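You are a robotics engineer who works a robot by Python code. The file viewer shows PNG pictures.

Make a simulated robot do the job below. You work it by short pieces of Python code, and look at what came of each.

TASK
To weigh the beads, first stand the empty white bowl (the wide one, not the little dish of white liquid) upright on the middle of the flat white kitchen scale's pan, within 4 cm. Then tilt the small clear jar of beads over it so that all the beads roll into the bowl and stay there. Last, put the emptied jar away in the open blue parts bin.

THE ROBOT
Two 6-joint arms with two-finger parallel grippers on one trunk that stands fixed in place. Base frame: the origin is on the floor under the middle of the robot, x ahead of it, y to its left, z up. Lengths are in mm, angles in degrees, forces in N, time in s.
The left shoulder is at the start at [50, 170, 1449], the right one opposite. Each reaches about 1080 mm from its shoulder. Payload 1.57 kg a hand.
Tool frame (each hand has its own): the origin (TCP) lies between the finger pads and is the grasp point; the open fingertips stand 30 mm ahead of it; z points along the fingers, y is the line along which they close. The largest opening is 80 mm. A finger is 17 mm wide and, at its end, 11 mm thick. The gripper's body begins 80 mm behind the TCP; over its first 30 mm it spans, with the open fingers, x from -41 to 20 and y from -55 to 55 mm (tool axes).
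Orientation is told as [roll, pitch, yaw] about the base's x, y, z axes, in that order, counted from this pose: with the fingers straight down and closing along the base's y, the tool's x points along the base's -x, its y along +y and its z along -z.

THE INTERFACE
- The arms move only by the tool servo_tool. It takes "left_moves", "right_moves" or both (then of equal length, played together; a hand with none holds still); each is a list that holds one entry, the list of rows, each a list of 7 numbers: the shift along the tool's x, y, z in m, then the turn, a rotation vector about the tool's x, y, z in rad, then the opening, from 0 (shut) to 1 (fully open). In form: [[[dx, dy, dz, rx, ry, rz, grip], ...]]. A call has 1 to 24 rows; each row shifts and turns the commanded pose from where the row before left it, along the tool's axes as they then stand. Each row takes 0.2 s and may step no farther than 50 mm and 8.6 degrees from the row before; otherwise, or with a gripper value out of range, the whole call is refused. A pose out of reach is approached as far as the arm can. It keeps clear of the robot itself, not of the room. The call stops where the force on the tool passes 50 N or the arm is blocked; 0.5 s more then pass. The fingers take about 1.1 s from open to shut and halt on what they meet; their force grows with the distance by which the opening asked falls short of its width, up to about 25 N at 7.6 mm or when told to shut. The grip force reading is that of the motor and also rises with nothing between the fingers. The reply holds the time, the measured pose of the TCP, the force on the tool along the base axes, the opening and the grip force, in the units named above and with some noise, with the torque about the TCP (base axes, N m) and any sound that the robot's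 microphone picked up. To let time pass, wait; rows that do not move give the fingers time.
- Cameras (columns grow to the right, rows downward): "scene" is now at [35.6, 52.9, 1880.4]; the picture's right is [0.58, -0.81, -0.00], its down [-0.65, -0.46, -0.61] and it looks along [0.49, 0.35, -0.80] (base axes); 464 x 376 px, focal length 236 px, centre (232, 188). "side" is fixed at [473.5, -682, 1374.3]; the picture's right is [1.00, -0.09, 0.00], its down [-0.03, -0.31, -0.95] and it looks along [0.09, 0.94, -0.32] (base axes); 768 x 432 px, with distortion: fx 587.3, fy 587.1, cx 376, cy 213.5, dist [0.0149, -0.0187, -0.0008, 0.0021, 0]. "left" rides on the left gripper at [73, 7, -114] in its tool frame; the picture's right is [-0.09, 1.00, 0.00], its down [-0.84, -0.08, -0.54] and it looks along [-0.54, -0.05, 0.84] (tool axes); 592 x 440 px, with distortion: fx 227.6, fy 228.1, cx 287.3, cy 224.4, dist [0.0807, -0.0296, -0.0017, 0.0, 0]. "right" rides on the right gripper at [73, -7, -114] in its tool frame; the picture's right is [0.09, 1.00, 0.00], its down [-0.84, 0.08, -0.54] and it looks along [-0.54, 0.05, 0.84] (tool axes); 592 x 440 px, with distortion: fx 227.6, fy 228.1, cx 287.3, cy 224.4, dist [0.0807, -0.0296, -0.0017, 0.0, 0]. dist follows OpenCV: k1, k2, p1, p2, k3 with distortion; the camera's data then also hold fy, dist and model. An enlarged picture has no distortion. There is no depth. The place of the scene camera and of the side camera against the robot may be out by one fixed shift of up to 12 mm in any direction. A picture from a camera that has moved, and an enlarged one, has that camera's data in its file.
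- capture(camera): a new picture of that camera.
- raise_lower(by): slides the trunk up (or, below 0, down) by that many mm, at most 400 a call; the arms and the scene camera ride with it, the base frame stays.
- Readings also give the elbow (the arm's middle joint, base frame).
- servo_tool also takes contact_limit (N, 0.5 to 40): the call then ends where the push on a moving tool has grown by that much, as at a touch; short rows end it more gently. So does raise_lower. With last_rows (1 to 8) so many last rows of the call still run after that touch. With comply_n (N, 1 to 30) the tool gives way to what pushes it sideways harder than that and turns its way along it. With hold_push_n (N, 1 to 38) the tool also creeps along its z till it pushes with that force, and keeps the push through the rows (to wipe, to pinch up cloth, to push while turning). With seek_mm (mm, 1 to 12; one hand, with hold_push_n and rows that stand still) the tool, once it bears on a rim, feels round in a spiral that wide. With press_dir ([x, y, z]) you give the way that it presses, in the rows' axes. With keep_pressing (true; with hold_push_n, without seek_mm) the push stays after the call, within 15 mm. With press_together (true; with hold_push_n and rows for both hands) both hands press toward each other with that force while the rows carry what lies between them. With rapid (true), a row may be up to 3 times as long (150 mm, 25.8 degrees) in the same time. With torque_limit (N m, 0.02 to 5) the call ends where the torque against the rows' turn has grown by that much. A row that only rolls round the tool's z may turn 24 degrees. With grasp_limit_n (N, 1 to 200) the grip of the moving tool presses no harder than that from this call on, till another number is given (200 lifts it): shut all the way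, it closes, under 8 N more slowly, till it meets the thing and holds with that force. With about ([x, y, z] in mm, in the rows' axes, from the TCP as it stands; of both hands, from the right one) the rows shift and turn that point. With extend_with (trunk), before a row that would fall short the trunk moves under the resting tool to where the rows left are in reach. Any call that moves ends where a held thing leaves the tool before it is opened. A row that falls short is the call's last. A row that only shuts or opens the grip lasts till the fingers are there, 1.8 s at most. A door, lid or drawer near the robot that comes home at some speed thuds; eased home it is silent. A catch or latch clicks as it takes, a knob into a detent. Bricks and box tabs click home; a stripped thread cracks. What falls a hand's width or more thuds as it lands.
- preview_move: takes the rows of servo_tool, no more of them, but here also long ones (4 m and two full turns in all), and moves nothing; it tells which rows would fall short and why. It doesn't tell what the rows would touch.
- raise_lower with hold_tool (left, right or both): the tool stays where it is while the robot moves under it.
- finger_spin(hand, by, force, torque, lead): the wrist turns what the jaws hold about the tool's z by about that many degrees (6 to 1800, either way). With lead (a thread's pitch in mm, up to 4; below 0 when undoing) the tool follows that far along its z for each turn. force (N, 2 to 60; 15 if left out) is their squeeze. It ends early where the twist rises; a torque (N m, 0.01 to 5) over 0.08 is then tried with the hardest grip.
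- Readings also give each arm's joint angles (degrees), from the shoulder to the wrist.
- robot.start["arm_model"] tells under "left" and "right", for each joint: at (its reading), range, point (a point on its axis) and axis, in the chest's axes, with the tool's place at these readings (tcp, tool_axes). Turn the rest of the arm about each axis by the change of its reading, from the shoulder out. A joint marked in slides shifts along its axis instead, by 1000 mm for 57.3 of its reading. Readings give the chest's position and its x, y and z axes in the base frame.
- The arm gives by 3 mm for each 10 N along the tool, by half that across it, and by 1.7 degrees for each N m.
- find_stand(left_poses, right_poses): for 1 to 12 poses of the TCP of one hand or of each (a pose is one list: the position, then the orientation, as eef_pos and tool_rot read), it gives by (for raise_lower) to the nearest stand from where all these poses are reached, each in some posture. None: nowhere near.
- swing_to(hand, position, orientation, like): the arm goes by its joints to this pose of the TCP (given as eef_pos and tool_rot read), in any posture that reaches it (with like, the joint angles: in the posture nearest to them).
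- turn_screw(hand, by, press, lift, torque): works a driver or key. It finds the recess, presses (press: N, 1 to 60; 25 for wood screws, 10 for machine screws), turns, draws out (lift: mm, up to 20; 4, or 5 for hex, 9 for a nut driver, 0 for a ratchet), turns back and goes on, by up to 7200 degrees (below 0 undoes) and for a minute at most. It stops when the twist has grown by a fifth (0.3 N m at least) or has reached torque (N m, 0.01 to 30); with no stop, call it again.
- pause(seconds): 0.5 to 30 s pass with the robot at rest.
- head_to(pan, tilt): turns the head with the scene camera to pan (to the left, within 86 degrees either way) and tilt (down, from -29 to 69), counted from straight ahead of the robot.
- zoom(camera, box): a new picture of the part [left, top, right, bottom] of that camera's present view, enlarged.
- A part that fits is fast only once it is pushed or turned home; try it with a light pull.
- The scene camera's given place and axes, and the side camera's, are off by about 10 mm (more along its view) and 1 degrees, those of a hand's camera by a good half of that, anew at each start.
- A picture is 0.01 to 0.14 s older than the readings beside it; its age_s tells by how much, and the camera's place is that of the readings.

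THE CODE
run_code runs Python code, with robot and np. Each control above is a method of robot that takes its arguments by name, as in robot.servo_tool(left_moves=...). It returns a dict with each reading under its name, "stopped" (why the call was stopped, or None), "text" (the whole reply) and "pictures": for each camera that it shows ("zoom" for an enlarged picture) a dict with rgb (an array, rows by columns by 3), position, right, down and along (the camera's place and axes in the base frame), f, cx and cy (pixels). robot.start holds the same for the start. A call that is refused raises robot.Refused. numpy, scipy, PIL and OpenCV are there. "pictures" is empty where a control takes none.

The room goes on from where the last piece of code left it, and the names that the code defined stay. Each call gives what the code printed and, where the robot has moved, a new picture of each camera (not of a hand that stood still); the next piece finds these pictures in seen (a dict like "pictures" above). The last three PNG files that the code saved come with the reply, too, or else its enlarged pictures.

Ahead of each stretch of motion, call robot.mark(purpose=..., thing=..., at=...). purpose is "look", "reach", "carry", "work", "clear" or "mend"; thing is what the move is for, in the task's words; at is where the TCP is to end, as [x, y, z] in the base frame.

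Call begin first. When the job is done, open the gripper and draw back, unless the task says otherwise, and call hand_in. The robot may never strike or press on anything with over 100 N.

Request:
begin()

```text
The code runs in /workdir/runs/start0.
clock: 0.0
left_eef_pos: [793.8, 170.9, 1227.5]
left_tool_rot: [0.0, 0.1, 0.0]
left_force: [-0.1, 0.9, -0.4]
left_moment: [-0.02, -0.01, 0.01]
left_gripper_width: 80.2
left_grip_force: 0.0
left_joint angles: [0.0, 0.0, 8.9, 10.7, 0.0, -90.0, 0.0]
left_elbow: [693.3, 168.5, 1450.0]
right_eef_pos: [793.2, -169.7, 1227.5]
right_tool_rot: [0.1, 0.2, 0.0]
right_force: [0.2, -0.6, -0.7]
right_moment: [-0.01, 0.01, 0.0]
right_gripper_width: 79.8
right_grip_force: 0.0
right_joint angles: [0.0, 0.0, 8.5, 11.1, 0.0, -90.0, 0.0]
right_elbow: [691.4, -170.2, 1449.6]
trunk travel left (down, up): [-954.0, 16.0]
chest position: [1.4, -0.4, 1449.0]
chest axes: [[1.0, 0.0, -0.0009], [0.0, 1.0, 0.0], [0.0009, 0.0, 1.0]]
head pan, tilt: [35.7, 52.7]
at 0 s; pictures: scene, right, left, side
```

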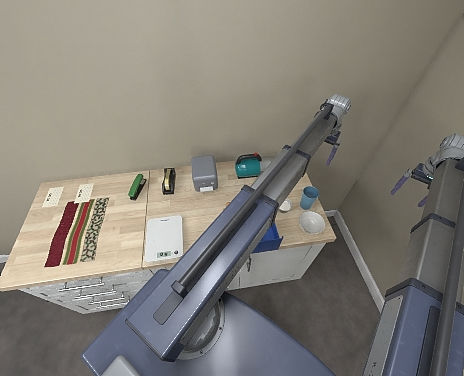

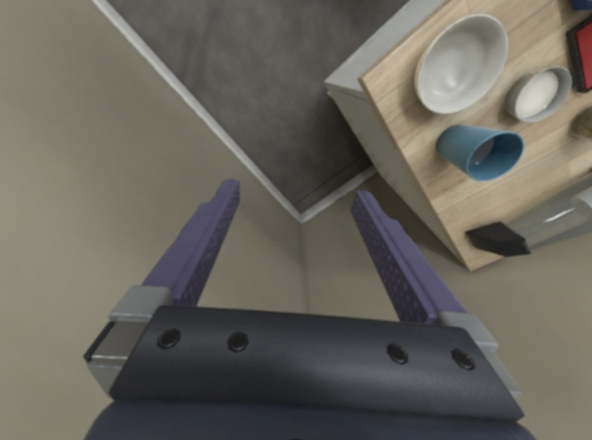

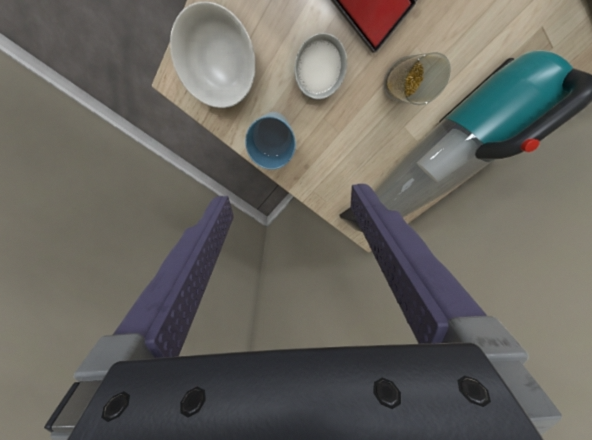

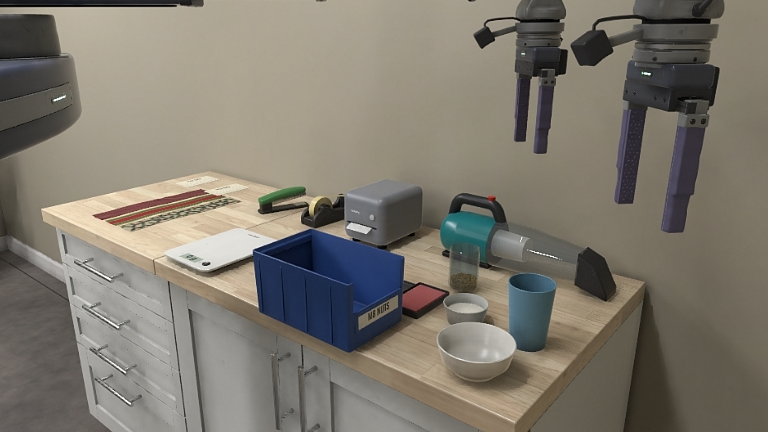

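```python
import json
from PIL import Image
print(robot.start.keys())
print(robot.start['arm_model'])
for k,p in robot.start['pictures'].items():
    print(k,{a:b for a,b in p.items() if a!='rgb'})
z1=robot.zoom(camera='side',box=[400,220,600,400])
z2=robot.zoom(camera='side',box=[150,190,420,370])
z3=robot.zoom(camera='left',box=[360,20,480,130])
print(z1['text'])
```

```text
dict_keys(['stopped', 'text', 'clock', 'left_eef_pos', 'left_tool_rot', 'left_force', 'left_moment', 'left_gripper_width', 'left_grip_force', 'left_joint angles', 'left_elbow', 'right_eef_pos', 'right_tool_rot', 'right_force', 'right_moment', 'right_gripper_width', 'right_grip_force', 'right_joint angles', 'right_elbow', 'trunk travel left (down, up)', 'chest position', 'chest axes', 'head pan, tilt', 'pictures', 'arm_model'])
{'left': {'at': [0.0, 0.0, 8.94, 10.68, 0.0, -90.0, 0.0], 'range': [[-107.0, 107.0], [0.0, 0.0], [0.0, 14.0], [0.0, 14.0], [-164.0, 164.0], [-115.0, 115.0], [-172.0, 172.0]], 'point': [[48.8, 170.0, -109.3], [48.7, 170.0, 0.7], [484.8, 170.0, 1.1], [691.2, 170.0, 1.3], [691.2, 170.0, 1.3], [791.2, 170.0, 1.4], [791.3, 170.0, -63.6]], 'axis': [[-0.0009, 0.0, 1.0], [0.0, 0.0, 0.0], [1.0, 0.0, 0.0009], [1.0, 0.0, 0.0009], [-1.0, 0.0, -0.0009], [0.0, -1.0, 0.0], [-0.0009, 0.0, 1.0]], 'slides': [False, False, True, True, False, False, False], 'tcp': [791.4, 170.0, -218.6], 'tool_axes': [[-1.0, 0.0, -0.0009], [0.0, 1.0, 0.0], [0.0009, 0.0, -1.0]]}, 'right': {'at': [0.0, 0.0, 8.49, 11.13, 0.0, -90.0, 0.0], 'range': [[-107.0, 107.0], [0.0, 0.0], [0.0, 14.0], [0.0, 14.0], [-164.0, 164.0], [-115.0, 115.0], [-172.0, 172.0]], 'point': [[48.8, -170.0, -109.3], [48.7, -170.0, 0.7], [476.9, -170.0, 1.1], [691.3, -170.0, 1.3], [691.3, -170.0, 1.3], [791.3, -170.0, 1.4], [791.3, -170.0, -63.6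]], 'axis': [[0.0009, 0.0, -1.0], [0.0, 0.0, 0.0], [1.0, 0.0, 0.0009], [1.0, 0.0, 0.0009], [1.0, 0.0, 0.0009], [0.0, -1.0, 0.0001], [0.0009, -0.0001, -1.0]], 'slides': [False, False, True, True, False, False, False], 'tcp': [791.4, -170.0, -218.6], 'tool_axes': [[-1.0, 0.0001, -0.0009], [0.0001, 1.0, -0.0001], [0.0009, -0.0001, -1.0]]}}
scene {'position': array([  35.6,   52.9, 1880.4]), 'right': array([ 5.831e-01, -8.124e-01, -5.000e-04]), 'down': array([-0.647 , -0.4639, -0.6052]), 'along': array([ 0.4914,  0.3532, -0.7961]), 'f': 235.7, 'cx': 232.0, 'cy': 188.0, 'age_s': 0.116}
right {'position': array([ 720.1, -176.4, 1342.4]), 'right': array([-9.190e-02,  9.958e-01,  7.000e-04]), 'down': array([0.8374, 0.0769, 0.5411]), 'along': array([ 0.5387,  0.0503, -0.841 ]), 'f': 227.6, 'cx': 287.3, 'cy': 224.4, 'fy': 228.1, 'dist': array([ 0.0807, -0.0296, -0.0017,  0.    ,  0.    ]), 'model': 'radial', 'age_s': 0.132}
left {'position': array([ 721.5,  176.3, 1342.1]), 'right': array([ 9.350e-02,  9.956e-01, -4.000e-04]), 'down': array([ 0.8367, -0.0784,  0.5419]), 'along': array([ 0.5395, -0.051 , -0.8404]), 'f': 227.6, 'cx': 287.3, 'cy': 224.4, 'fy': 228.1, 'dist': array([ 0.0807, -0.0296, -0.0017,  0.    ,  0.    ]), 'model': 'radial', 'age_s': 0.115}
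side {'position': array([ 473.5, -682. , 1374.3]), 'right': array([ 0.9957, -0.0923,  0.    ]), 'down': array([-0.0291, -0.3139, -0.949 ]), 'along': array([ 0.0876,  0.945 , -0.3152]), 'f': 587.3, 'cx': 376.0, 'cy': 213.5, 'fy': 587.1, 'dist': array([ 0.0149, -0.0187, -0.0008,  0.0021,  0.    ]), 'model': 'radial', 'age_s': 0.128}
2.42 times; it has an f, cx and cy of its own
at 0 s; pictures: 002_zoom.png, 003_zoom.png, 004_zoom.png
```

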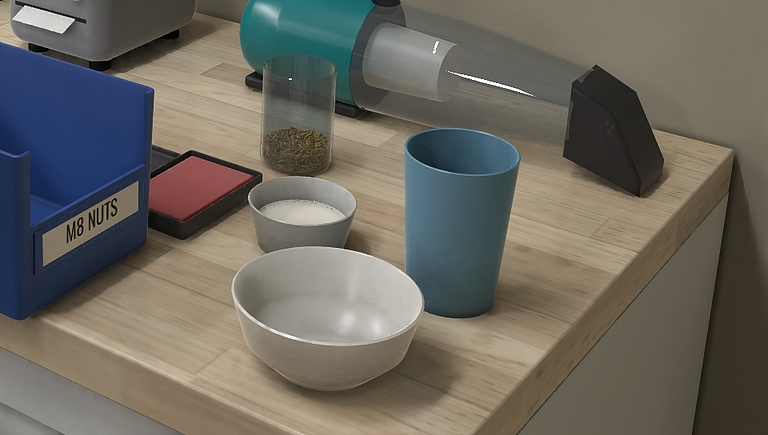

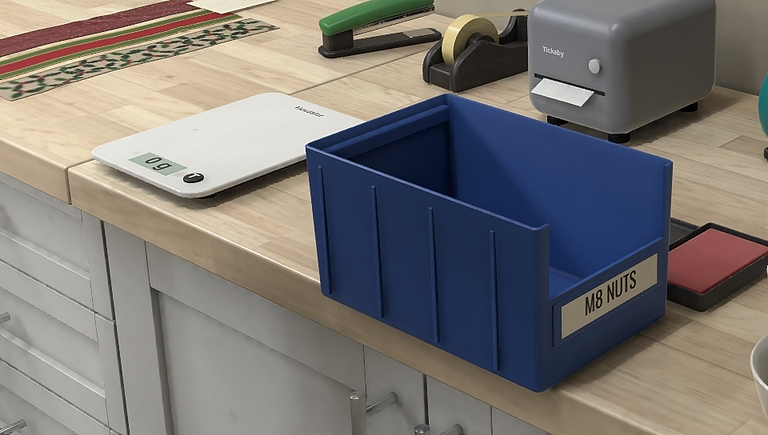

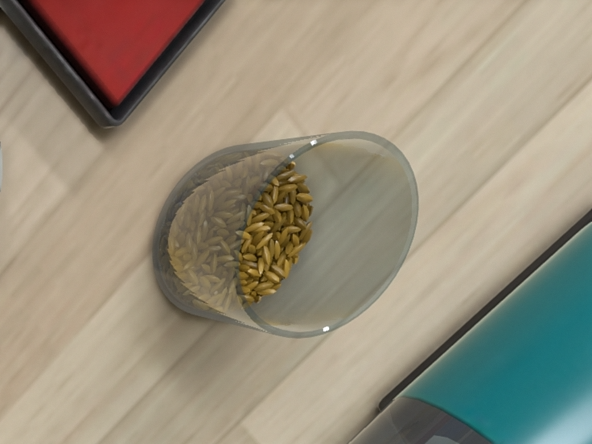

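```python
import cv2
from scipy.spatial.transform import Rotation as Rot
from scipy.optimize import least_squares
np.set_printoptions(precision=2,suppress=True,linewidth=150)
def K_of(p):
    return np.array([[p['f'],0,p['cx']],[0,p.get('fy',p['f']),p['cy']],[0,0,1.]])
def Rc(p): return np.array([p['right'],p['down'],p['along']],float)
def ray(p,uv):
    uv=np.array(uv,float).reshape(-1,1,2)
    d=p.get('dist',None)
    n=cv2.undistortPoints(uv,K_of(p),None if d is None else np.array(d,float)).reshape(-1,2)
    v=np.c_[n,np.ones(len(n))]@Rc(p)
    return v/np.linalg.norm(v,axis=1,keepdims=True)
def proj(p,X):
    X=np.array(X,float).reshape(-1,3)
    c=(X-p['position'])@Rc(p).T
    d=p.get('dist',None)
    u,_=cv2.projectPoints(c,np.zeros(3),np.zeros(3),K_of(p),None if d is None else np.array(d,float))
    return u.reshape(-1,2)
def onz(p,uv,z):
    r=ray(p,uv); t=(z-p['position'][2])/r[:,2]
    return p['position']+r*t[:,None]
def tri(obs):
    A=np.zeros((3,3));b=np.zeros(3)
    for p,uv in obs:
        r=ray(p,uv)[0];M=np.eye(3)-np.outer(r,r);A+=M;b+=M@p['position']
    X=np.linalg.solve(A,b)
    return X,[np.linalg.norm(np.cross(X-p['position'],ray(p,uv)[0])) for p,uv in obs]
S0=robot.start['pictures']
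def up(p,name,box=None,s=2):
    im=Image.fromarray(p['rgb'])
    if box: im=im.crop(box)
    im.resize((im.width*s,im.height*s),Image.LANCZOS).save(name)
for mv in [[0,0,0.1,0,0,0,1],[0,0,0.3,0,0,0,1],[0.2,0.2,0,0,0,0,1],[0,0,0,0.5,0,0,1],[0,0,0,0,0.5,0,1],[0.5,0,0,0,0,0,1]]:
    print(mv,robot.preview_move(left_moves=[[mv]])['text'])
print(tri([(S0['left'],[152,85]),(S0['right'],[361,78]),(S0['side'],[521,426])]))
print(tri([(S0['left'],[371,253]),(S0['right'],[470,270]),(S0['side'],[646,283])]))
```

```text
[0, 0, 0.1, 0, 0, 0, 1] left hand would fall short: row 1 (row 1: the arm can't take that pose from this posture; short by 99.0 mm and 0.0 degrees; the last pose is in reach with the trunk moved by -100.0 mm; with extend_with the robot looks for a place from which the rows are in reach)
[0, 0, 0.3, 0, 0, 0, 1] left hand would fall short: row 1 (row 1: the arm can't take that pose from this posture; short by 299.0 mm and 0.0 degrees; the last pose is in reach with the trunk moved by -300.0 mm; with extend_with the robot looks for a place from which the rows are in reach)
[0.2, 0.2, 0, 0, 0, 0, 1] every row is in reach
[0, 0, 0, 0.5, 0, 0, 1] left hand would fall short: row 1 (row 1: the arm can't take that pose from this posture; short by 2.0 mm and 21.0 degrees; no clear posture reaches the last pose from here; it does with the tool turned by [30.0, 0.0, 0.0] degrees about the base axes; with extend_with the robot looks for a place from which the rows are in reach)
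[0, 0, 0, 0, 0.5, 0, 1] left hand would fall short: row 1 (row 1: the arm can't take that pose from this posture; short by 2.0 mm and 21.0 degrees; no clear posture reaches the last pose from here; it does with the tool turned by [0.0, -30.0, 0.0] degrees about the base axes; with extend_with the robot looks for a place from which the rows are in reach)
[0.5, 0, 0, 0, 0, 0, 1] left hand would fall short: row 1 (row 1: joint 2, 3 at its end (1 is at the shoulder); short by 166.0 mm and 0.0 degrees; no clear posture reaches the last pose from here; with extend_with the robot looks for a place from which the rows are in reach)
(array([719.45, -55.18, 869.18]), [np.float64(2.4235756589630966), np.float64(5.938494119083298), np.float64(4.377502024287837)])
(array([1129.91,  363.05,  864.15]), [np.float64(8.149353608267663), np.float64(2.6397737154089547), np.float64(7.546574996766144)])
at 0 s; pictures: scene, side
```

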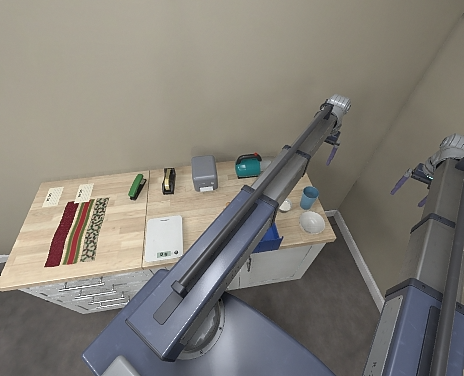

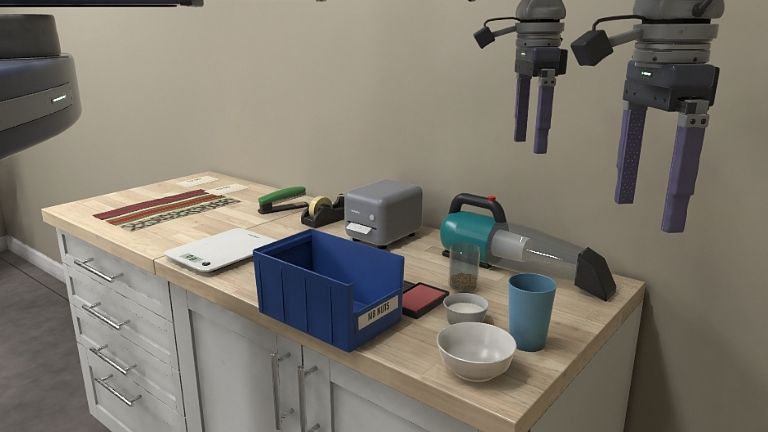

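```python
Z={}
Z['side_bowl']=z1['pictures']['zoom'];Z['side_bin']=z2['pictures']['zoom'];Z['left_jar']=z3['pictures']['zoom']
def zoom(name,cam,box):
    Z[name]=robot.zoom(camera=cam,box=box)['pictures']['zoom']; return Z[name]
zoom('left_bowl','left',[140,0,360,180])
zoom('right_bowl','right',[350,0,592,190])
zoom('scene_scale','scene',[120,200,210,275])
for k in Z: print(k,{a:b for a,b in Z[k].items() if a!='rgb'},Z[k]['rgb'].shape)
```

```text
side_bowl {'position': array([ 473.5, -682. , 1374.3]), 'right': array([ 1.  , -0.09,  0.  ]), 'down': array([-0.03, -0.31, -0.95]), 'along': array([ 0.09,  0.94, -0.32]), 'f': 1420.8, 'cx': 85.3, 'cy': -15.9, 'age_s': 0.128} (435, 768, 3)
side_bin {'position': array([ 473.5, -682. , 1374.3]), 'right': array([ 1.  , -0.09,  0.  ]), 'down': array([-0.03, -0.31, -0.95]), 'along': array([ 0.09,  0.94, -0.32]), 'f': 1418.9, 'cx': 604.1, 'cy': 56.8, 'age_s': 0.128} (435, 768, 3)
left_jar {'position': array([ 721.5,  176.3, 1342.1]), 'right': array([ 0.09,  1.  , -0.  ]), 'down': array([ 0.84, -0.08,  0.54]), 'along': array([ 0.54, -0.05, -0.84]), 'f': 967.6, 'cx': -242.5, 'cy': 824.8, 'age_s': 0.115} (444, 592, 3)
left_bowl {'position': array([ 721.5,  176.3, 1342.1]), 'right': array([ 0.09,  1.  , -0.  ]), 'down': array([ 0.84, -0.08,  0.54]), 'along': array([ 0.54, -0.05, -0.84]), 'f': 595.4, 'cx': 388.9, 'cy': 555.9, 'age_s': 0.115} (444, 592, 3)
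right_bowl {'position': array([ 720.1, -176.4, 1342.4]), 'right': array([-0.09,  1.  ,  0.  ]), 'down': array([0.84, 0.08, 0.54]), 'along': array([ 0.54,  0.05, -0.84]), 'f': 531.1, 'cx': -127.9, 'cy': 518.6, 'age_s': 0.132} (444, 592, 3)
scene_scale {'position': array([  35.6,   52.9, 1880.4]), 'right': array([ 0.58, -0.81, -0.  ]), 'down': array([-0.65, -0.46, -0.61]), 'along': array([ 0.49,  0.35, -0.8 ]), 'f': 1181.6, 'cx': 567.9, 'cy': -60.2, 'age_s': 0.116} (376, 464, 3)
at 0 s; pictures: 012_zoom.png, 013_zoom.png, 014_zoom.png
```

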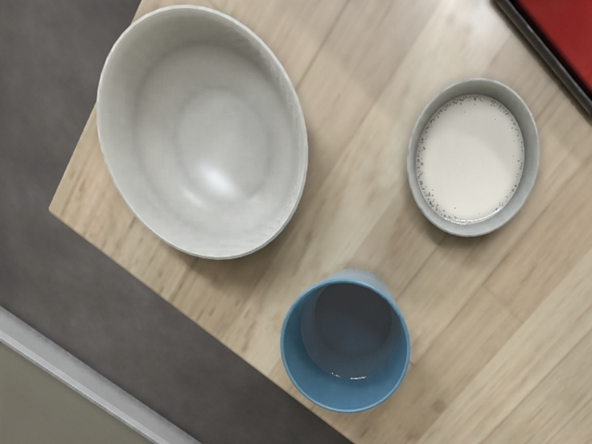

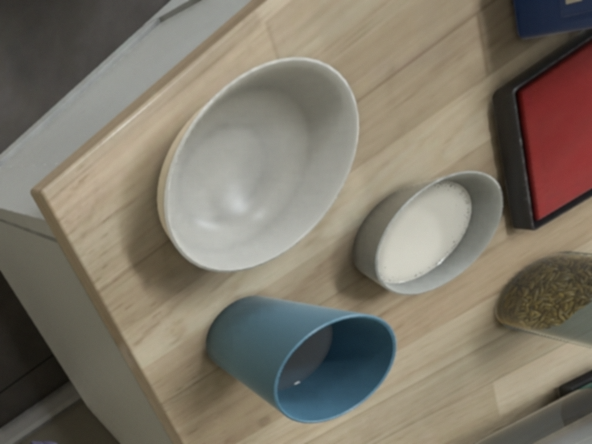

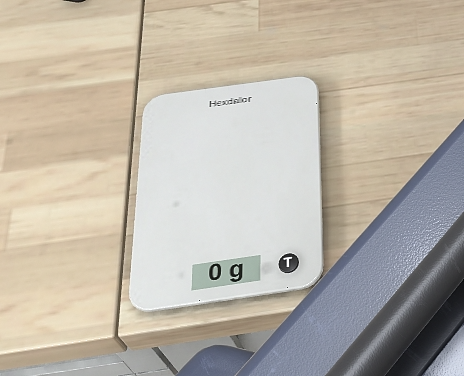

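```python
zoom('scene_bowl','scene',[255,170,350,255])
zoom('side_scale','side',[150,210,290,290])
zoom('side_jar','side',[420,235,510,325])
circ={
'bowl':[('left_bowl',[(185,5),(97,110),(308,160),(222,259)]),('right_bowl',[(300,57),(359,120),(222,271),(163,200)]),('side_bowl',[(232,288),(425,305),(320,246),(335,346)])],
'cup':[('left_bowl',[(280,345),(410,345),(347,412),(345,279)]),('right_bowl',[(274,388),(396,345),(312,423),(360,313)]),('side_bowl',[(404,147),(520,156),(460,128),(465,176)])],
'dish':[('left_bowl',[(407,168),(539,148),(480,78),(467,237)]),('right_bowl',[(375,260),(503,200),(470,170),(408,294)]),('side_bowl',[(248,198),(356,204),(302,176),(303,227)])],
'jar':[('left_jar',[(360,131),(419,205),(303,337),(239,270)]),('side_bowl',[(263,66),(336,69),(299,54),(300,81)])],
}
def fitc(obs,x0):
    def f(x):
        r=[]
        for n,pts in obs:
            P=onz(Z[n],pts,x[2]); r+=list(np.linalg.norm(P[:,:2]-x[:2],axis=1)-x[3])
        return r
    s=least_squares(f,x0);return s.x,s.fun
for k,o in circ.items():
    c,_=tri([(Z[n],np.mean(p,0)) for n,p in o])
    print(k,*fitc(o,list(c)+[40]))
    if len(o)==3: print('  hands only',fitc(o[:2],list(c)+[40])[0])
print(tri([(Z['left_bowl'],[49,209]),(Z['right_bowl'],[31,191])]))
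```

```text
bowl [694.2   73.92 918.05  59.99] [-2.98  3.69 -2.46  4.58 -0.55  6.87  0.82 -5.68 -0.82 -1.55 -3.58  1.66]
  hands only [696.84  73.43 931.75  58.6 ]
cup [802.78 146.29 975.36  38.48] [ 4.47 -3.62  5.93 -5.36 -7.01  6.91  3.44 -1.03  2.08 -4.54 -3.82  2.55]
  hands only [802.64 142.97 989.26  37.22]
dish [717.23 231.94 900.11  40.65] [ 3.87 -3.74 -4.08  4.85 -8.05  8.49 -0.67  2.77 -0.84 -2.47 -3.41  3.27]
  hands only [719.54 225.85 918.38  39.08]
jar [749.13 374.38 944.99  30.13] [-1.51 -0.48  3.06  0.52  1.82 -3.17  0.05 -0.28]
(array([719.46, -56.3 , 873.46]), [np.float64(1.487312818704315), np.float64(1.4873128187041738)])
at 0 s; pictures: 015_zoom.png, 016_zoom.png, 017_zoom.png
```

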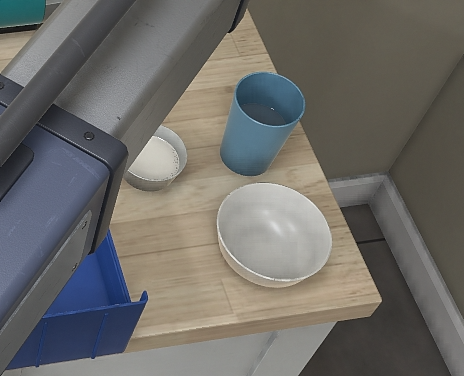

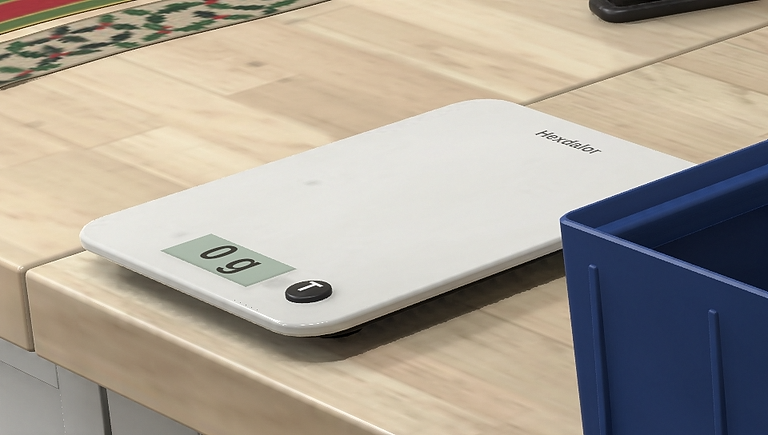

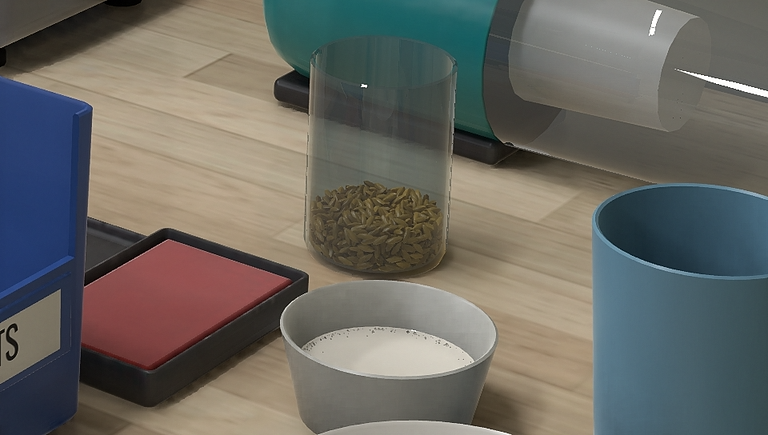

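```python
zoom('side_fing','side',[480,90,730,245])
zoom('left_fing','left',[190,160,400,300])
zoom('right_fing','right',[190,160,400,300])
```

```text
at 0 s; pictures: 018_zoom.png, 019_zoom.png, 020_zoom.png
```

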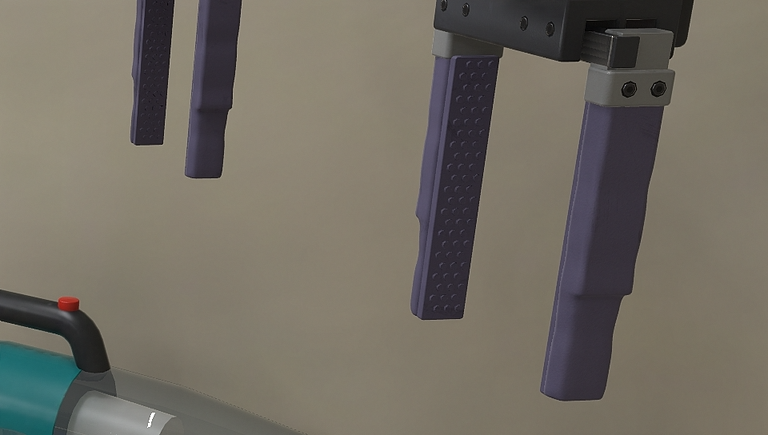

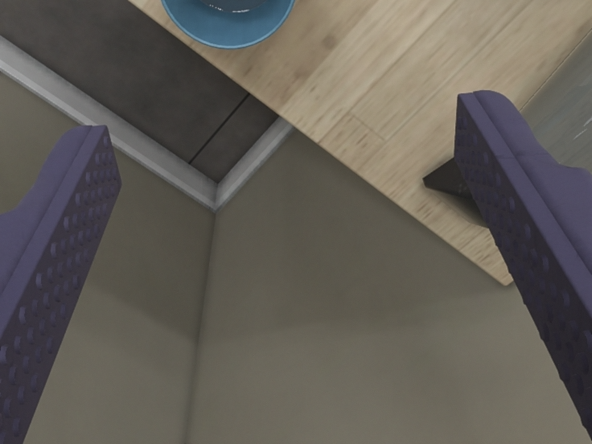

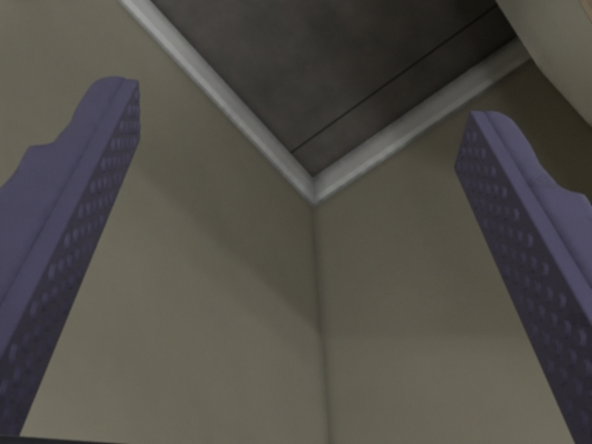

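```python
zoom('scene_fing','scene',[310,120,440,225])
zoom('scene_mid','scene',[115,140,275,275])
zoom('scene_left','scene',[0,165,160,300])
```

```text
at 0 s; pictures: 021_zoom.png, 022_zoom.png, 023_zoom.png
```

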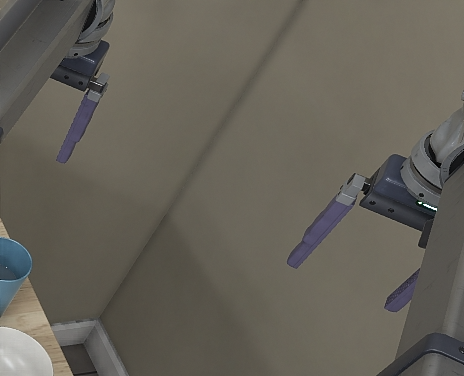

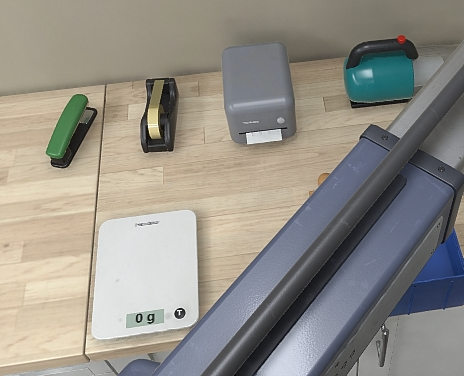

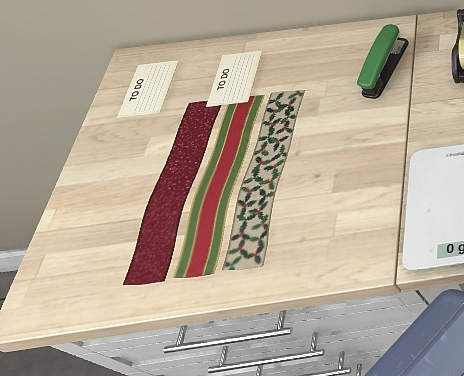

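```python
R0=np.diag([-1.,1,-1])
def Rtool(rpy): return Rot.from_euler('xyz',rpy,degrees=True).as_matrix()@R0
def rpy_of(R): return Rot.from_matrix(R@R0.T).as_euler('xyz',degrees=True)
st=robot.start
def tp(h,v,s=None):
    s=s or st
    return np.array(s[h+'_eef_pos'])+Rtool(s[h+'_tool_rot'])@np.array(v,float)
for k in S0: Z[k+'_0']=S0[k]
def corr(p,d):
    q=dict(p); Rm=Rot.from_rotvec(np.radians(d[3:6])).as_matrix()
    q['position']=p['position']+d[:3]
    for a in('right','down','along'): q[a]=Rm@p[a]
    return q
known=[('side_fing',(148,144),tp('left',[0,40,30])),('side_fing',(205,178),tp('left',[0,-50,30])),
('side_fing',(442,319),tp('right',[0,40,30])),('side_fing',(578,400),tp('right',[0,-50,30])),
('left_fing',(106,125),tp('left',[8.5,-40,30])),('left_fing',(121,182),tp('left',[-8.5,-40,30])),
('left_fing',(458,94),tp('left',[8.5,40,30])),('left_fing',(454,157),tp('left',[-8.5,40,30])),
('right_fing',(138,80),tp('right',[8.5,-40,30])),('right_fing',(140,140),tp('right',[-8.5,-40,30])),
('right_fing',(471,111),tp('right',[8.5,40,30])),('right_fing',(454,167),tp('right',[-8.5,40,30])),
('scene_fing',(61,162),tp('left',[8,-45,30])),('scene_fing',(292,266),tp('right',[8,45,30])),('scene_fing',(390,310),tp('right',[8,-45,30]))]
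for n,uv,X in known: print(n,uv,proj(Z[n],X)[0])
pts={ # name: (on table?, obs)
'FR':(1,[('left_bowl',(49,209)),('right_bowl',(32,191)),('side_0',(521,425)),('scene_bowl',(381,301))]),
'BR':(1,[('left_fing',(506,286)),('right_0',(470,270)),('side_bowl',(734,149))]),
'FL':(1,[('side_0',(41,210))]),
'BL':(1,[('side_0',(210,171)),('scene_left',(115,49))]),
'seam':(1,[('side_scale',(23,268)),('scene_scale',(116,337))]),
'T':(0,[('side_scale',(309,289)),('scene_scale',(289,263))]),
'disp1':(0,[('side_scale',(161,250)),('scene_scale',(192,290))]),
'disp2':(0,[('side_scale',(296,268)),('scene_scale',(260,255))]),
'logo':(0,[('side_scale',(568,142)),('scene_scale',(230,101))]),
'redbtn':(0,[('side_fing',(68,301)),('scene_mid',(401,38)),('left_0',(531,145))]),
'bin1':(0,[('side_bin',(545,226)),('scene_bowl',(145,293))]),
'skirt':(0,[('left_fing',(215,211)),('right_fing',(315,204)),('scene_bowl',(386,175))]),
}
circ['bowl'].append(('scene_bowl',[(217,220),(332,240),(263,183),(283,281)]))
circ['cup'].append(('scene_bowl',[(234,93),(305,104),(261,71),(278,127)]))
circ['jar'].append(('side_jar',[(309,58),(457,65),(383,36),(383,87)]))
cams=['left','right','side','scene']
sig={'left':(3,.5),'right':(3,.5),'side':(10,1),'scene':(10,1)}
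def circ_res(p,uvs,c):
    th=np.linspace(0,2*np.pi,721)
    U=proj(p,np.c_[c[0]+c[3]*np.cos(th),c[1]+c[3]*np.sin(th),np.full_like(th,c[2])])
    out=[]
    for uv in uvs:
        i=np.argmin(np.linalg.norm(U[:-1]-uv,axis=1)); t=U[i+1]-U[i]; t/=np.linalg.norm(t); d=np.array(uv)-U[i]
        out.append(t[0]*d[1]-t[1]*d[0])
    return np.array(out)
pn=list(pts);cn=list(circ)
x0=[0]*24+[870]
for k in pn:
    o=pts[k][1]; x0+=list(tri([(Z[n],uv) for n,uv in o])[0]) if len(o)>1 else list(onz(Z[o[0][0]],o[0][1],870)[0])
x0+=[696,73,930,59, 802,143,989,37, 719,226,915,39, 749,374,955,30]
def unpack(x):
    D={c:x[6*i:6*i+6] for i,c in enumerate(cams)};h=x[24]
    P={k:x[25+3*i:28+3*i] for i,k in enumerate(pn)};o=25+3*len(pn)
    C={k:x[o+4*i:o+4*i+4] for i,k in enumerate(cn)};return D,h,P,C
def F(x):
    D,h,P,C=unpack(x);r=[]
    cz=lambda n:corr(Z[n],D[n.split('_')[0]])
    w=lambda n: 1/0.8 if n.endswith('_0') else 1/1.5
    for c in cams: r+=list(D[c][:3]/sig[c][0])+list(D[c][3:]/sig[c][1])
    for n,uv,X in known: r+=list((proj(cz(n),X)[0]-uv)/3)
    for k in pn:
        if pts[k][0]: r.append((P[k][2]-h)/1)
        for n,uv in pts[k][1]: r+=list((proj(cz(n),P[k])[0]-uv)*w(n))
    for k in cn:
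        for n,uv in circ[k]: r+=list(circ_res(cz(n),uv,C[k])*w(n))
    return np.array(r)
s=least_squares(F,np.array(x0,float),loss='soft_l1')
D,H,P,C=unpack(s.x);print(D,H,P,C,sep='\n');print(s.fun)
```

```text
side_fing (148, 144) [164.6  129.56]
side_fing (205, 178) [223.36 163.04]
side_fing (442, 319) [472.21 305.6 ]
side_fing (578, 400) [617.48 389.  ]
left_fing (106, 125) [113.28 117.62]
left_fing (121, 182) [128.34 177.79]
left_fing (458, 94) [445.82  88.76]
left_fing (454, 157) [442.53 152.06]
right_fing (138, 80) [110.09  92.54]
right_fing (140, 140) [113.12 155.29]
right_fing (471, 111) [440.97 120.88]
right_fing (454, 167) [425.8  180.62]
scene_fing (61, 162) [ 60.97 148.31]
scene_fing (292, 266) [297.76 253.87]
scene_fing (390, 310) [395.31 297.34]
{'left': array([ 2.07,  0.02, -6.75, -0.27,  0.03, -0.02]), 'right': array([ 2.5 , -4.96,  0.79, -0.61, -0.38,  0.03]), 'side': array([ -0.63, -15.23,   9.75,   0.03,   0.  ,  -0.25]), 'scene': array([-5.72, -8.26,  4.66,  0.41, -0.75,  0.54])}
867.5603878055432
{'FR': array([723.6 , -59.71, 867.09]), 'BR': array([1130.66,  350.56,  867.8 ]), 'FL': array([-322.54,  975.23,  867.56]), 'BL': array([  76.89, 1395.71,  867.42]), 'seam': array([ 90.78, 572.4 , 867.91]), 'T': array([223.38, 489.46, 888.52]), 'disp1': array([155.6 , 540.64, 886.75]), 'disp2': array([213.57, 516.11, 886.73]), 'logo': array([307.67, 652.49, 886.37]), 'redbtn': array([ 834.53,  477.78, 1020.99]), 'bin1': array([515.31, 136.82, 992.3 ]), 'skirt': array([1492.77,  -35.44,  136.17])}
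{'bowl': array([699.93,  69.53, 919.4 ,  59.63]), 'cup': array([807.36, 140.98, 978.9 ,  37.76]), 'dish': array([722.98, 225.14, 904.07,  39.76]), 'jar': array([752.17, 364.67, 953.21,  29.5 ])}
[ 0.69  0.01 -2.25 -0.54  0.05 -0.04  0.83 -1.65  0.26 -1.22 -0.76  0.06 -0.06 -1.52  0.97  0.03  0.   -0.25 -0.57 -0.83  0.47  0.41 -0.75  0.54
  0.01 -0.73 -0.12 -0.78 -0.09 -0.2   0.11  0.26  0.73 -1.11  1.05  0.7  -0.7  -0.61 -0.7   0.37  0.12 -0.41 -0.05  0.73 -0.34 -0.63 -0.34  0.88
 -0.67 -0.5   0.45  0.21  0.06  0.15 -0.47 -0.49  1.1   3.73  0.57 -5.34  0.03  1.43  0.58  0.24  0.1   0.07  0.17  0.3  -0.1   0.73 -0.    0.
 -0.   -0.14 -0.43 -0.41  0.27 -0.25  0.35 -0.1   0.35 -0.12 -0.46 -0.06  0.03  0.04 -0.14  0.12 -0.05 -0.07  0.27  0.05 -0.02 -0.03  0.11  0.17
 -0.1  -0.14  0.44 -0.41  0.01  0.1   0.51  0.05  0.46 -0.15  0.1   0.09 -0.25 -0.36 -0.28 -0.59 -0.02 -0.55 -0.67  0.04  0.03  0.2  -0.06 -0.62
  0.39 -0.39  0.43  0.03  0.01  0.43  0.15 -0.16  0.07 -0.59  0.07  0.03  0.06 -0.14 -0.39 -0.07 -0.3   0.36  0.27  0.31 -0.49  0.32  0.2  -0.04
  0.21  0.44  0.01  0.14 -0.3  -0.1   0.46 -0.25  0.34 -0.33  0.19  0.19 -1.02  0.27  0.91  0.37 -1.38  0.35 -1.45  0.15  0.06 -0.11  0.49  0.7
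  1.02 -0.35 -0.81]
at 0 s; pictures: none, as the robot has not moved
```

```python
cz=lambda n:corr(Z[n],D[n.split('_')[0]])
print('scale edges',onz(cz('scene_scale'),[(143,94),(318,74),(324,286),(128,311)],886.5))
print('bin top',onz(cz('side_bin'),[(545,226),(306,146),(447,94),(671,162)],992.3))
print('bin bottom',onz(cz('side_bin'),[(540,391),(322,293),(665,313)],H))
print('jar base front',onz(cz('side_jar'),[(375,280),(305,245),(447,252)],H))
print('bowl base',onz(cz('side_bowl'),[(330,391)],H))
# top-view mosaics
def top(p,z,name=None):
    xs=np.arange(1200,-100,-1.5);ys=np.arange(1000,-400,-1.5)
    G=np.stack(np.meshgrid(xs,ys,indexing='ij'),-1).reshape(-1,2)
    U=proj(p,np.c_[G,np.full(len(G),z)]).reshape(len(xs),len(ys),2).astype(np.float32)
    im=cv2.remap(p['rgb'],U[...,0],U[...,1],cv2.INTER_LINEAR)
    for x in range(0,1200,100):
        r=int((1200-x)/1.5);cv2.line(im,(0,r),(im.shape[1],r),(255,255,0),1);cv2.putText(im,str(x),(2,r-2),0,.4,(255,0,0))
    for y in range(-300,1000,100):
        c=int((1000-y)/1.5);cv2.line(im,(c,0),(c,im.shape[0]),(255,255,0),1);cv2.putText(im,str(y),(c+2,12),0,.4,(255,0,0))
    Image.fromarray(im).save(name)
top(cz('scene_0'),H,'t1.png');top(cz('left_0'),H,'t2.png')
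```

```text
scale edges [[263.62 726.75 886.5 ]
 [380.94 605.23 886.5 ]
 [226.46 450.74 886.5 ]
 [110.42 571.4  886.5 ]]
bin top [[515.48 137.17 992.3 ]
 [347.95 291.97 992.3 ]
 [450.54 395.45 992.3 ]
 [611.52 235.57 992.3 ]]
bin bottom [[510.77 142.66 867.56]
 [351.25 299.01 867.56]
 [609.77 242.05 867.56]]
jar base front [[746.66 338.05 867.56]
 [725.16 373.6  867.56]
 [782.96 361.15 867.56]]
bowl base [[696.81  41.01 867.56]]
at 0 s; pictures: t1.png, t2.png
```

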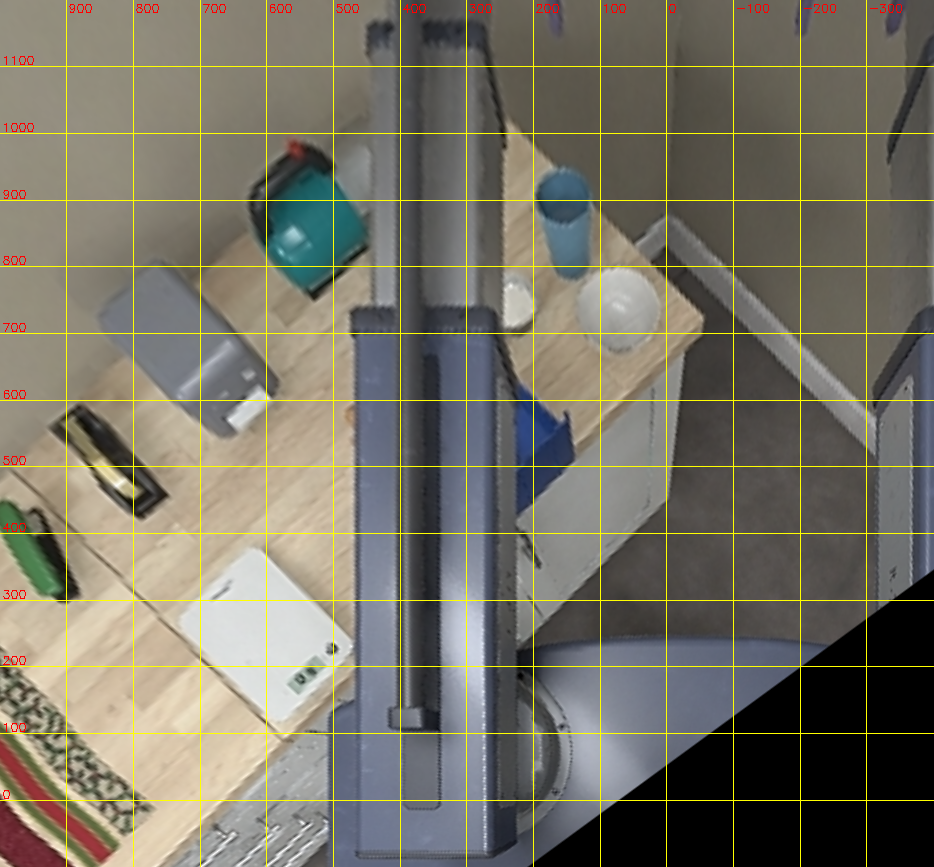

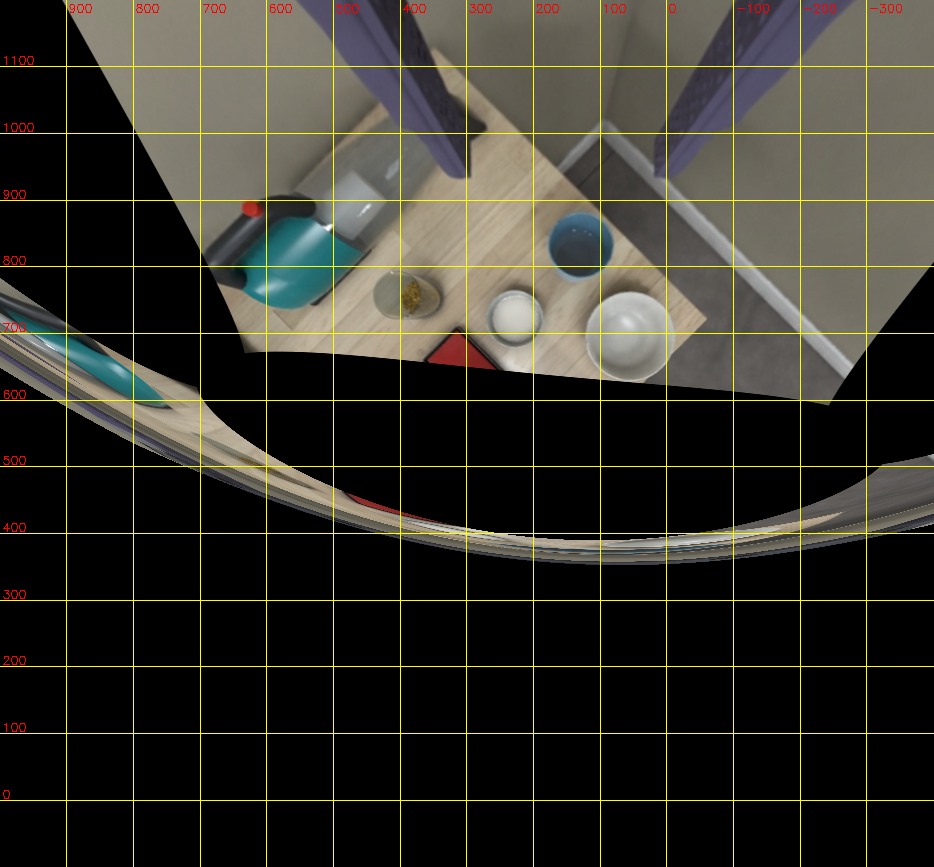

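```python
for dz in (0.003,0.01,0.03): print(robot.preview_move(left_moves=[[[0,0,dz,0,0,0,1]]])['text'])
AM=robot.start['arm_model']['left']
def fk(q,chest,axes=np.eye(3)):
    T=np.eye(4)
    for i in range(7):
        a=np.array(AM['axis'][i]);d=q[i]-AM['at'][i];M=np.eye(4)
        if not a.any(): continue
        if AM['slides'][i]: M[:3,3]=a*d*1000/57.3
        else:
            Rm=Rot.from_rotvec(a*np.radians(d)).as_matrix();p=np.array(AM['point'][i]);M[:3,:3]=Rm;M[:3,3]=p-Rm@p
        T=T@M
    A=np.array(axes).T
    return np.array(chest)+A@(T[:3,:3]@AM['tcp']+T[:3,3]),A@T[:3,:3]@np.array(AM['tool_axes']).T
print(fk(st['left_joint angles'],st['chest position'],st['chest axes']))
zoom('side_bowl2','side',[425,312,530,390])
zoom('side_grip','side',[555,0,740,135])
zoom('side_top','side',[0,0,330,165])
```

```text
every row is in reach
left hand would fall short: row 1 (row 1: the arm can't take that pose from this posture; short by 10.0 mm and 0.0 degrees; no clear posture reaches the last pose from here; with extend_with the robot looks for a place from which the rows are in reach)
left hand would fall short: row 1 (row 1: the arm can't take that pose from this posture; short by 30.0 mm and 0.0 degrees; no clear posture reaches the last pose from here; with extend_with the robot looks for a place from which the rows are in reach)
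(array([ 792.25,  169.6 , 1229.69]), array([[-1.,  0.,  0.],
       [ 0.,  1.,  0.],
       [ 0.,  0., -1.]]))
at 0 s; pictures: scene, side, 027_zoom.png, 028_zoom.png, 029_zoom.png
```

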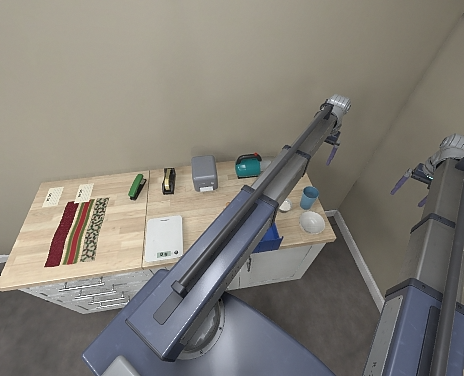

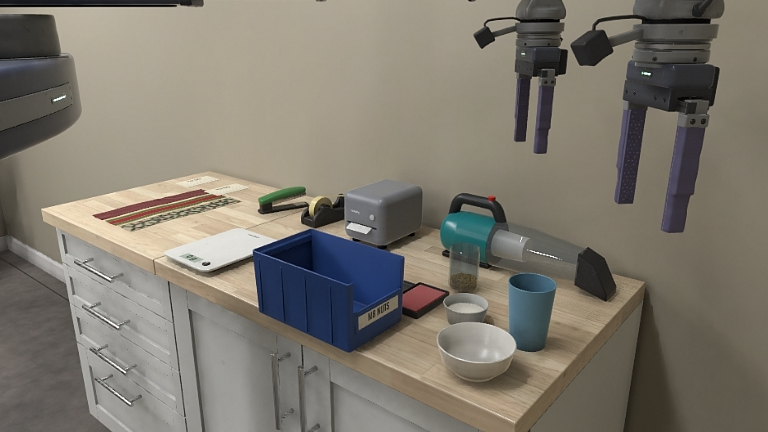

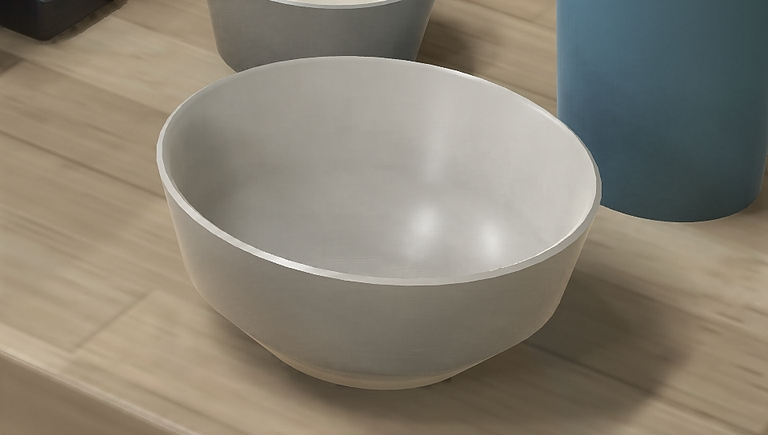

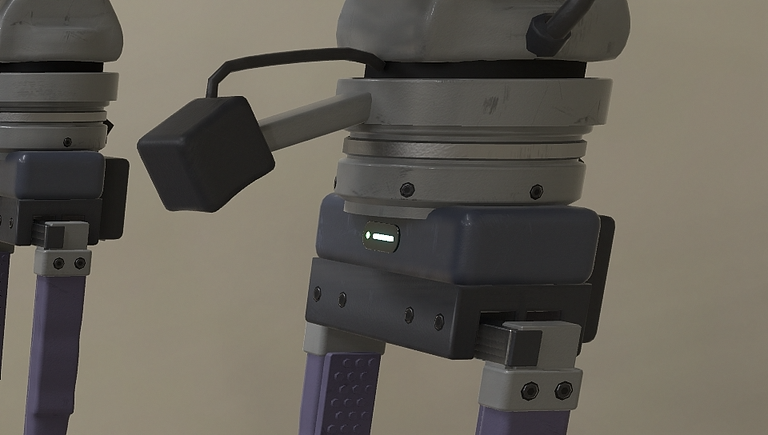

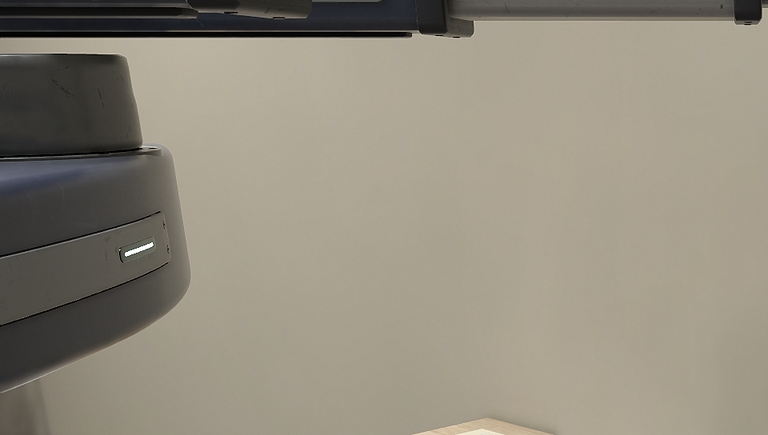

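```python
def onplane(p,uv,n,X0):
    r=ray(p,uv);n=np.array(n,float);t=((np.array(X0)-p['position'])@n)/(r@n);return p['position']+r*t[:,None]
Rr=Rtool(st['right_tool_rot']);pr=np.array(st['right_eef_pos'])
print('cam',(onplane(cz('side_grip'),[(137,146),(166,210),(215,212),(275,165),(245,97),(200,97),(222,62)],[0,1,0],tp('right',[0,-7,0]))-pr)@Rr)
print('flange',(onplane(cz('side_grip'),[(337,80),(613,80),(335,190),(585,195),(630,30)],[0,1,0],pr)-pr)@Rr)
print('body face x=20',(onplane(cz('side_grip'),[(305,320),(452,359),(460,287),(312,258)],[1,0,0],tp('right',[20,0,0]))-pr)@Rr)
print('left arm under',onplane(cz('side_top'),[(412,37),(473,36),(600,21),(760,24)],[0,1,0],[0,215,0]))
def circle(c,r,z,n=90):
    th=np.linspace(0,2*np.pi,n);return np.c_[c[0]+r*np.cos(th),c[1]+r*np.sin(th),np.full(n,z)]
def overlay(p,curves,name,s=1):
    im=cv2.resize(p['rgb'],None,fx=s,fy=s,interpolation=cv2.INTER_CUBIC).copy()
    for c in curves: cv2.polylines(im,[(proj(p,c)*s*16).astype(np.int32)],False,(255,0,0),1,cv2.LINE_AA,4)
    Image.fromarray(im).save(name)
b=C['bowl']
overlay(cz('side_bowl2'),[circle(b,59.6,919.4),circle(b,53,892),circle(b,29,H)],'o.png')
```

```text
cam [[  98.58   -6.77 -133.23]
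 [  88.36   -6.8  -116.16]
 [  74.16   -6.8  -115.56]
 [  58.47   -6.78 -128.15]
 [  69.45   -6.75 -146.08]
 [  82.22   -6.75 -146.06]
 [  77.12   -6.73 -155.13]]
flange [[  40.08    0.26 -150.49]
 [ -41.12    0.26 -150.68]
 [  36.34    0.21 -120.92]
 [ -38.8     0.21 -119.33]
 [ -43.54    0.29 -163.98]]
body face x=20 [[ 20.28  37.34 -79.57]
 [ 20.28 -42.99 -79.74]
 [ 20.34 -41.52 -98.61]
 [ 20.34  38.01 -98.25]]
left arm under [[ 275.59  215.   1399.83]
 [ 312.32  215.   1400.47]
 [ 390.17  215.   1409.38]
 [ 489.05  215.   1407.87]]
at 0 s; pictures: o.png
```

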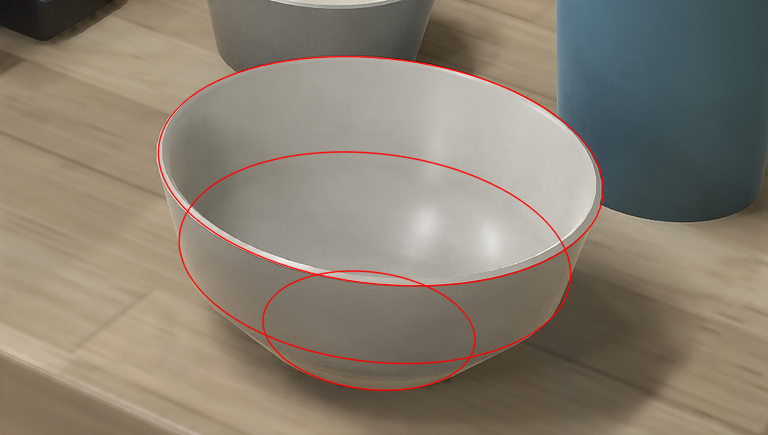

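```python
LW=220.
last=robot.start
def cur():
    p=np.array(last['left_eef_pos'],float)
    R=fk(last['left_joint angles'],last['chest position'])[1]
    return p,Rot.from_matrix(R).as_matrix()
def rows_of(poses,start=None):
    p,R=start or cur();rows=[]
    for p2,R2,g in poses:
        rows.append([float(v) for v in list(R.T@(p2-p)/1000)+list(Rot.from_matrix(R.T@R2).as_rotvec())+[g]]);p,R=p2,R2
    return rows
def ease(n): 
    t=np.arange(1,n+1)/n;return t*t*(3-2*t)
def show(r):
    print({k:r.get(k) for k in('stopped','clock','left_eef_pos','left_tool_rot','left_force','left_moment','left_gripper_width','left_grip_force','left_joint angles','chest position')})
    for l in r['text'].split('\n'):
        if not l.startswith(('left_','right_','chest','clock','trunk travel','head pan')): print('  >',l)
def servo(rows,**k):
    global last
    last=robot.servo_tool(left_moves=[rows],**k);show(last);return last
def lift(by,**k):
    global last
    last=robot.raise_lower(by=float(by),**k);show(last);return last
def line(pxy,R2,n,g,start=None):
    p,R=start or cur();Wz=(p-LW*R[:,2])[2];rv=Rot.from_matrix(R.T@R2).as_rotvec();out=[]
    for s in ease(n):
        Rs=R@Rot.from_rotvec(rv*s).as_matrix();xy=p[:2]+(np.array(pxy[:2])-p[:2])*s
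        out.append((np.r_[xy,Wz+LW*Rs[2,2]],Rs,g))
    return out
def chk(rows):
    a=np.array(rows);print('max step',np.linalg.norm(a[:,:3],axis=1).max()*1000,np.degrees(np.linalg.norm(a[:,3:6],axis=1).max()))
    t=robot.preview_move(left_moves=[rows])['text'];print(t);return 'every row is in reach' in t
Rb=Rtool([-14,0,0]);print(Rb[:,2])
pb=np.array([b[0],b[1]+58.5,919.4])-10*Rb[:,2];print(pb)
rows=rows_of(line(pb,Rb,5,0.45))
if chk(rows) and Rb[1,2]<0:
    robot.mark(purpose='reach',thing='empty white bowl',at=pb.tolist())
    r1=servo(rows)
    r2=lift(pb[2]-last['left_eef_pos'][2])
```

```text
[ 0.   -0.24 -0.97]
[699.93 130.45 929.1 ]
max step 30.31715791923386 4.144027970104263
every row is in reach
{'stopped': None, 'clock': 1.4, 'left_eef_pos': [698.4, 129.3, 1233.6], 'left_tool_rot': [-13.8, 0.0, 0.1], 'left_force': [-0.3, 0.6, -0.3], 'left_moment': [0.0, 0.0, -0.02], 'left_gripper_width': 36.0, 'left_grip_force': 0.2, 'left_joint angles': [1.1, 0.0, 6.2, 7.9, 13.8, -90.1, -1.0], 'chest position': [1.2, -0.4, 1449.0]}
  > left joints allow a turn about the tool's z of: [0.0, 0.0]
{'stopped': None, 'clock': 5.2, 'left_eef_pos': [699.7, 129.5, 929.5], 'left_tool_rot': [-13.8, 0.1, 0.0], 'left_force': [0.0, -1.0, 0.6], 'left_moment': [0.01, -0.01, -0.03], 'left_gripper_width': 36.0, 'left_grip_force': 0.1, 'left_joint angles': [1.1, 0.0, 6.3, 7.9, 13.8, -90.2, -1.0], 'chest position': [1.3, 0.6, 1143.3]}
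at 5 s; pictures: scene, right, left, side
```

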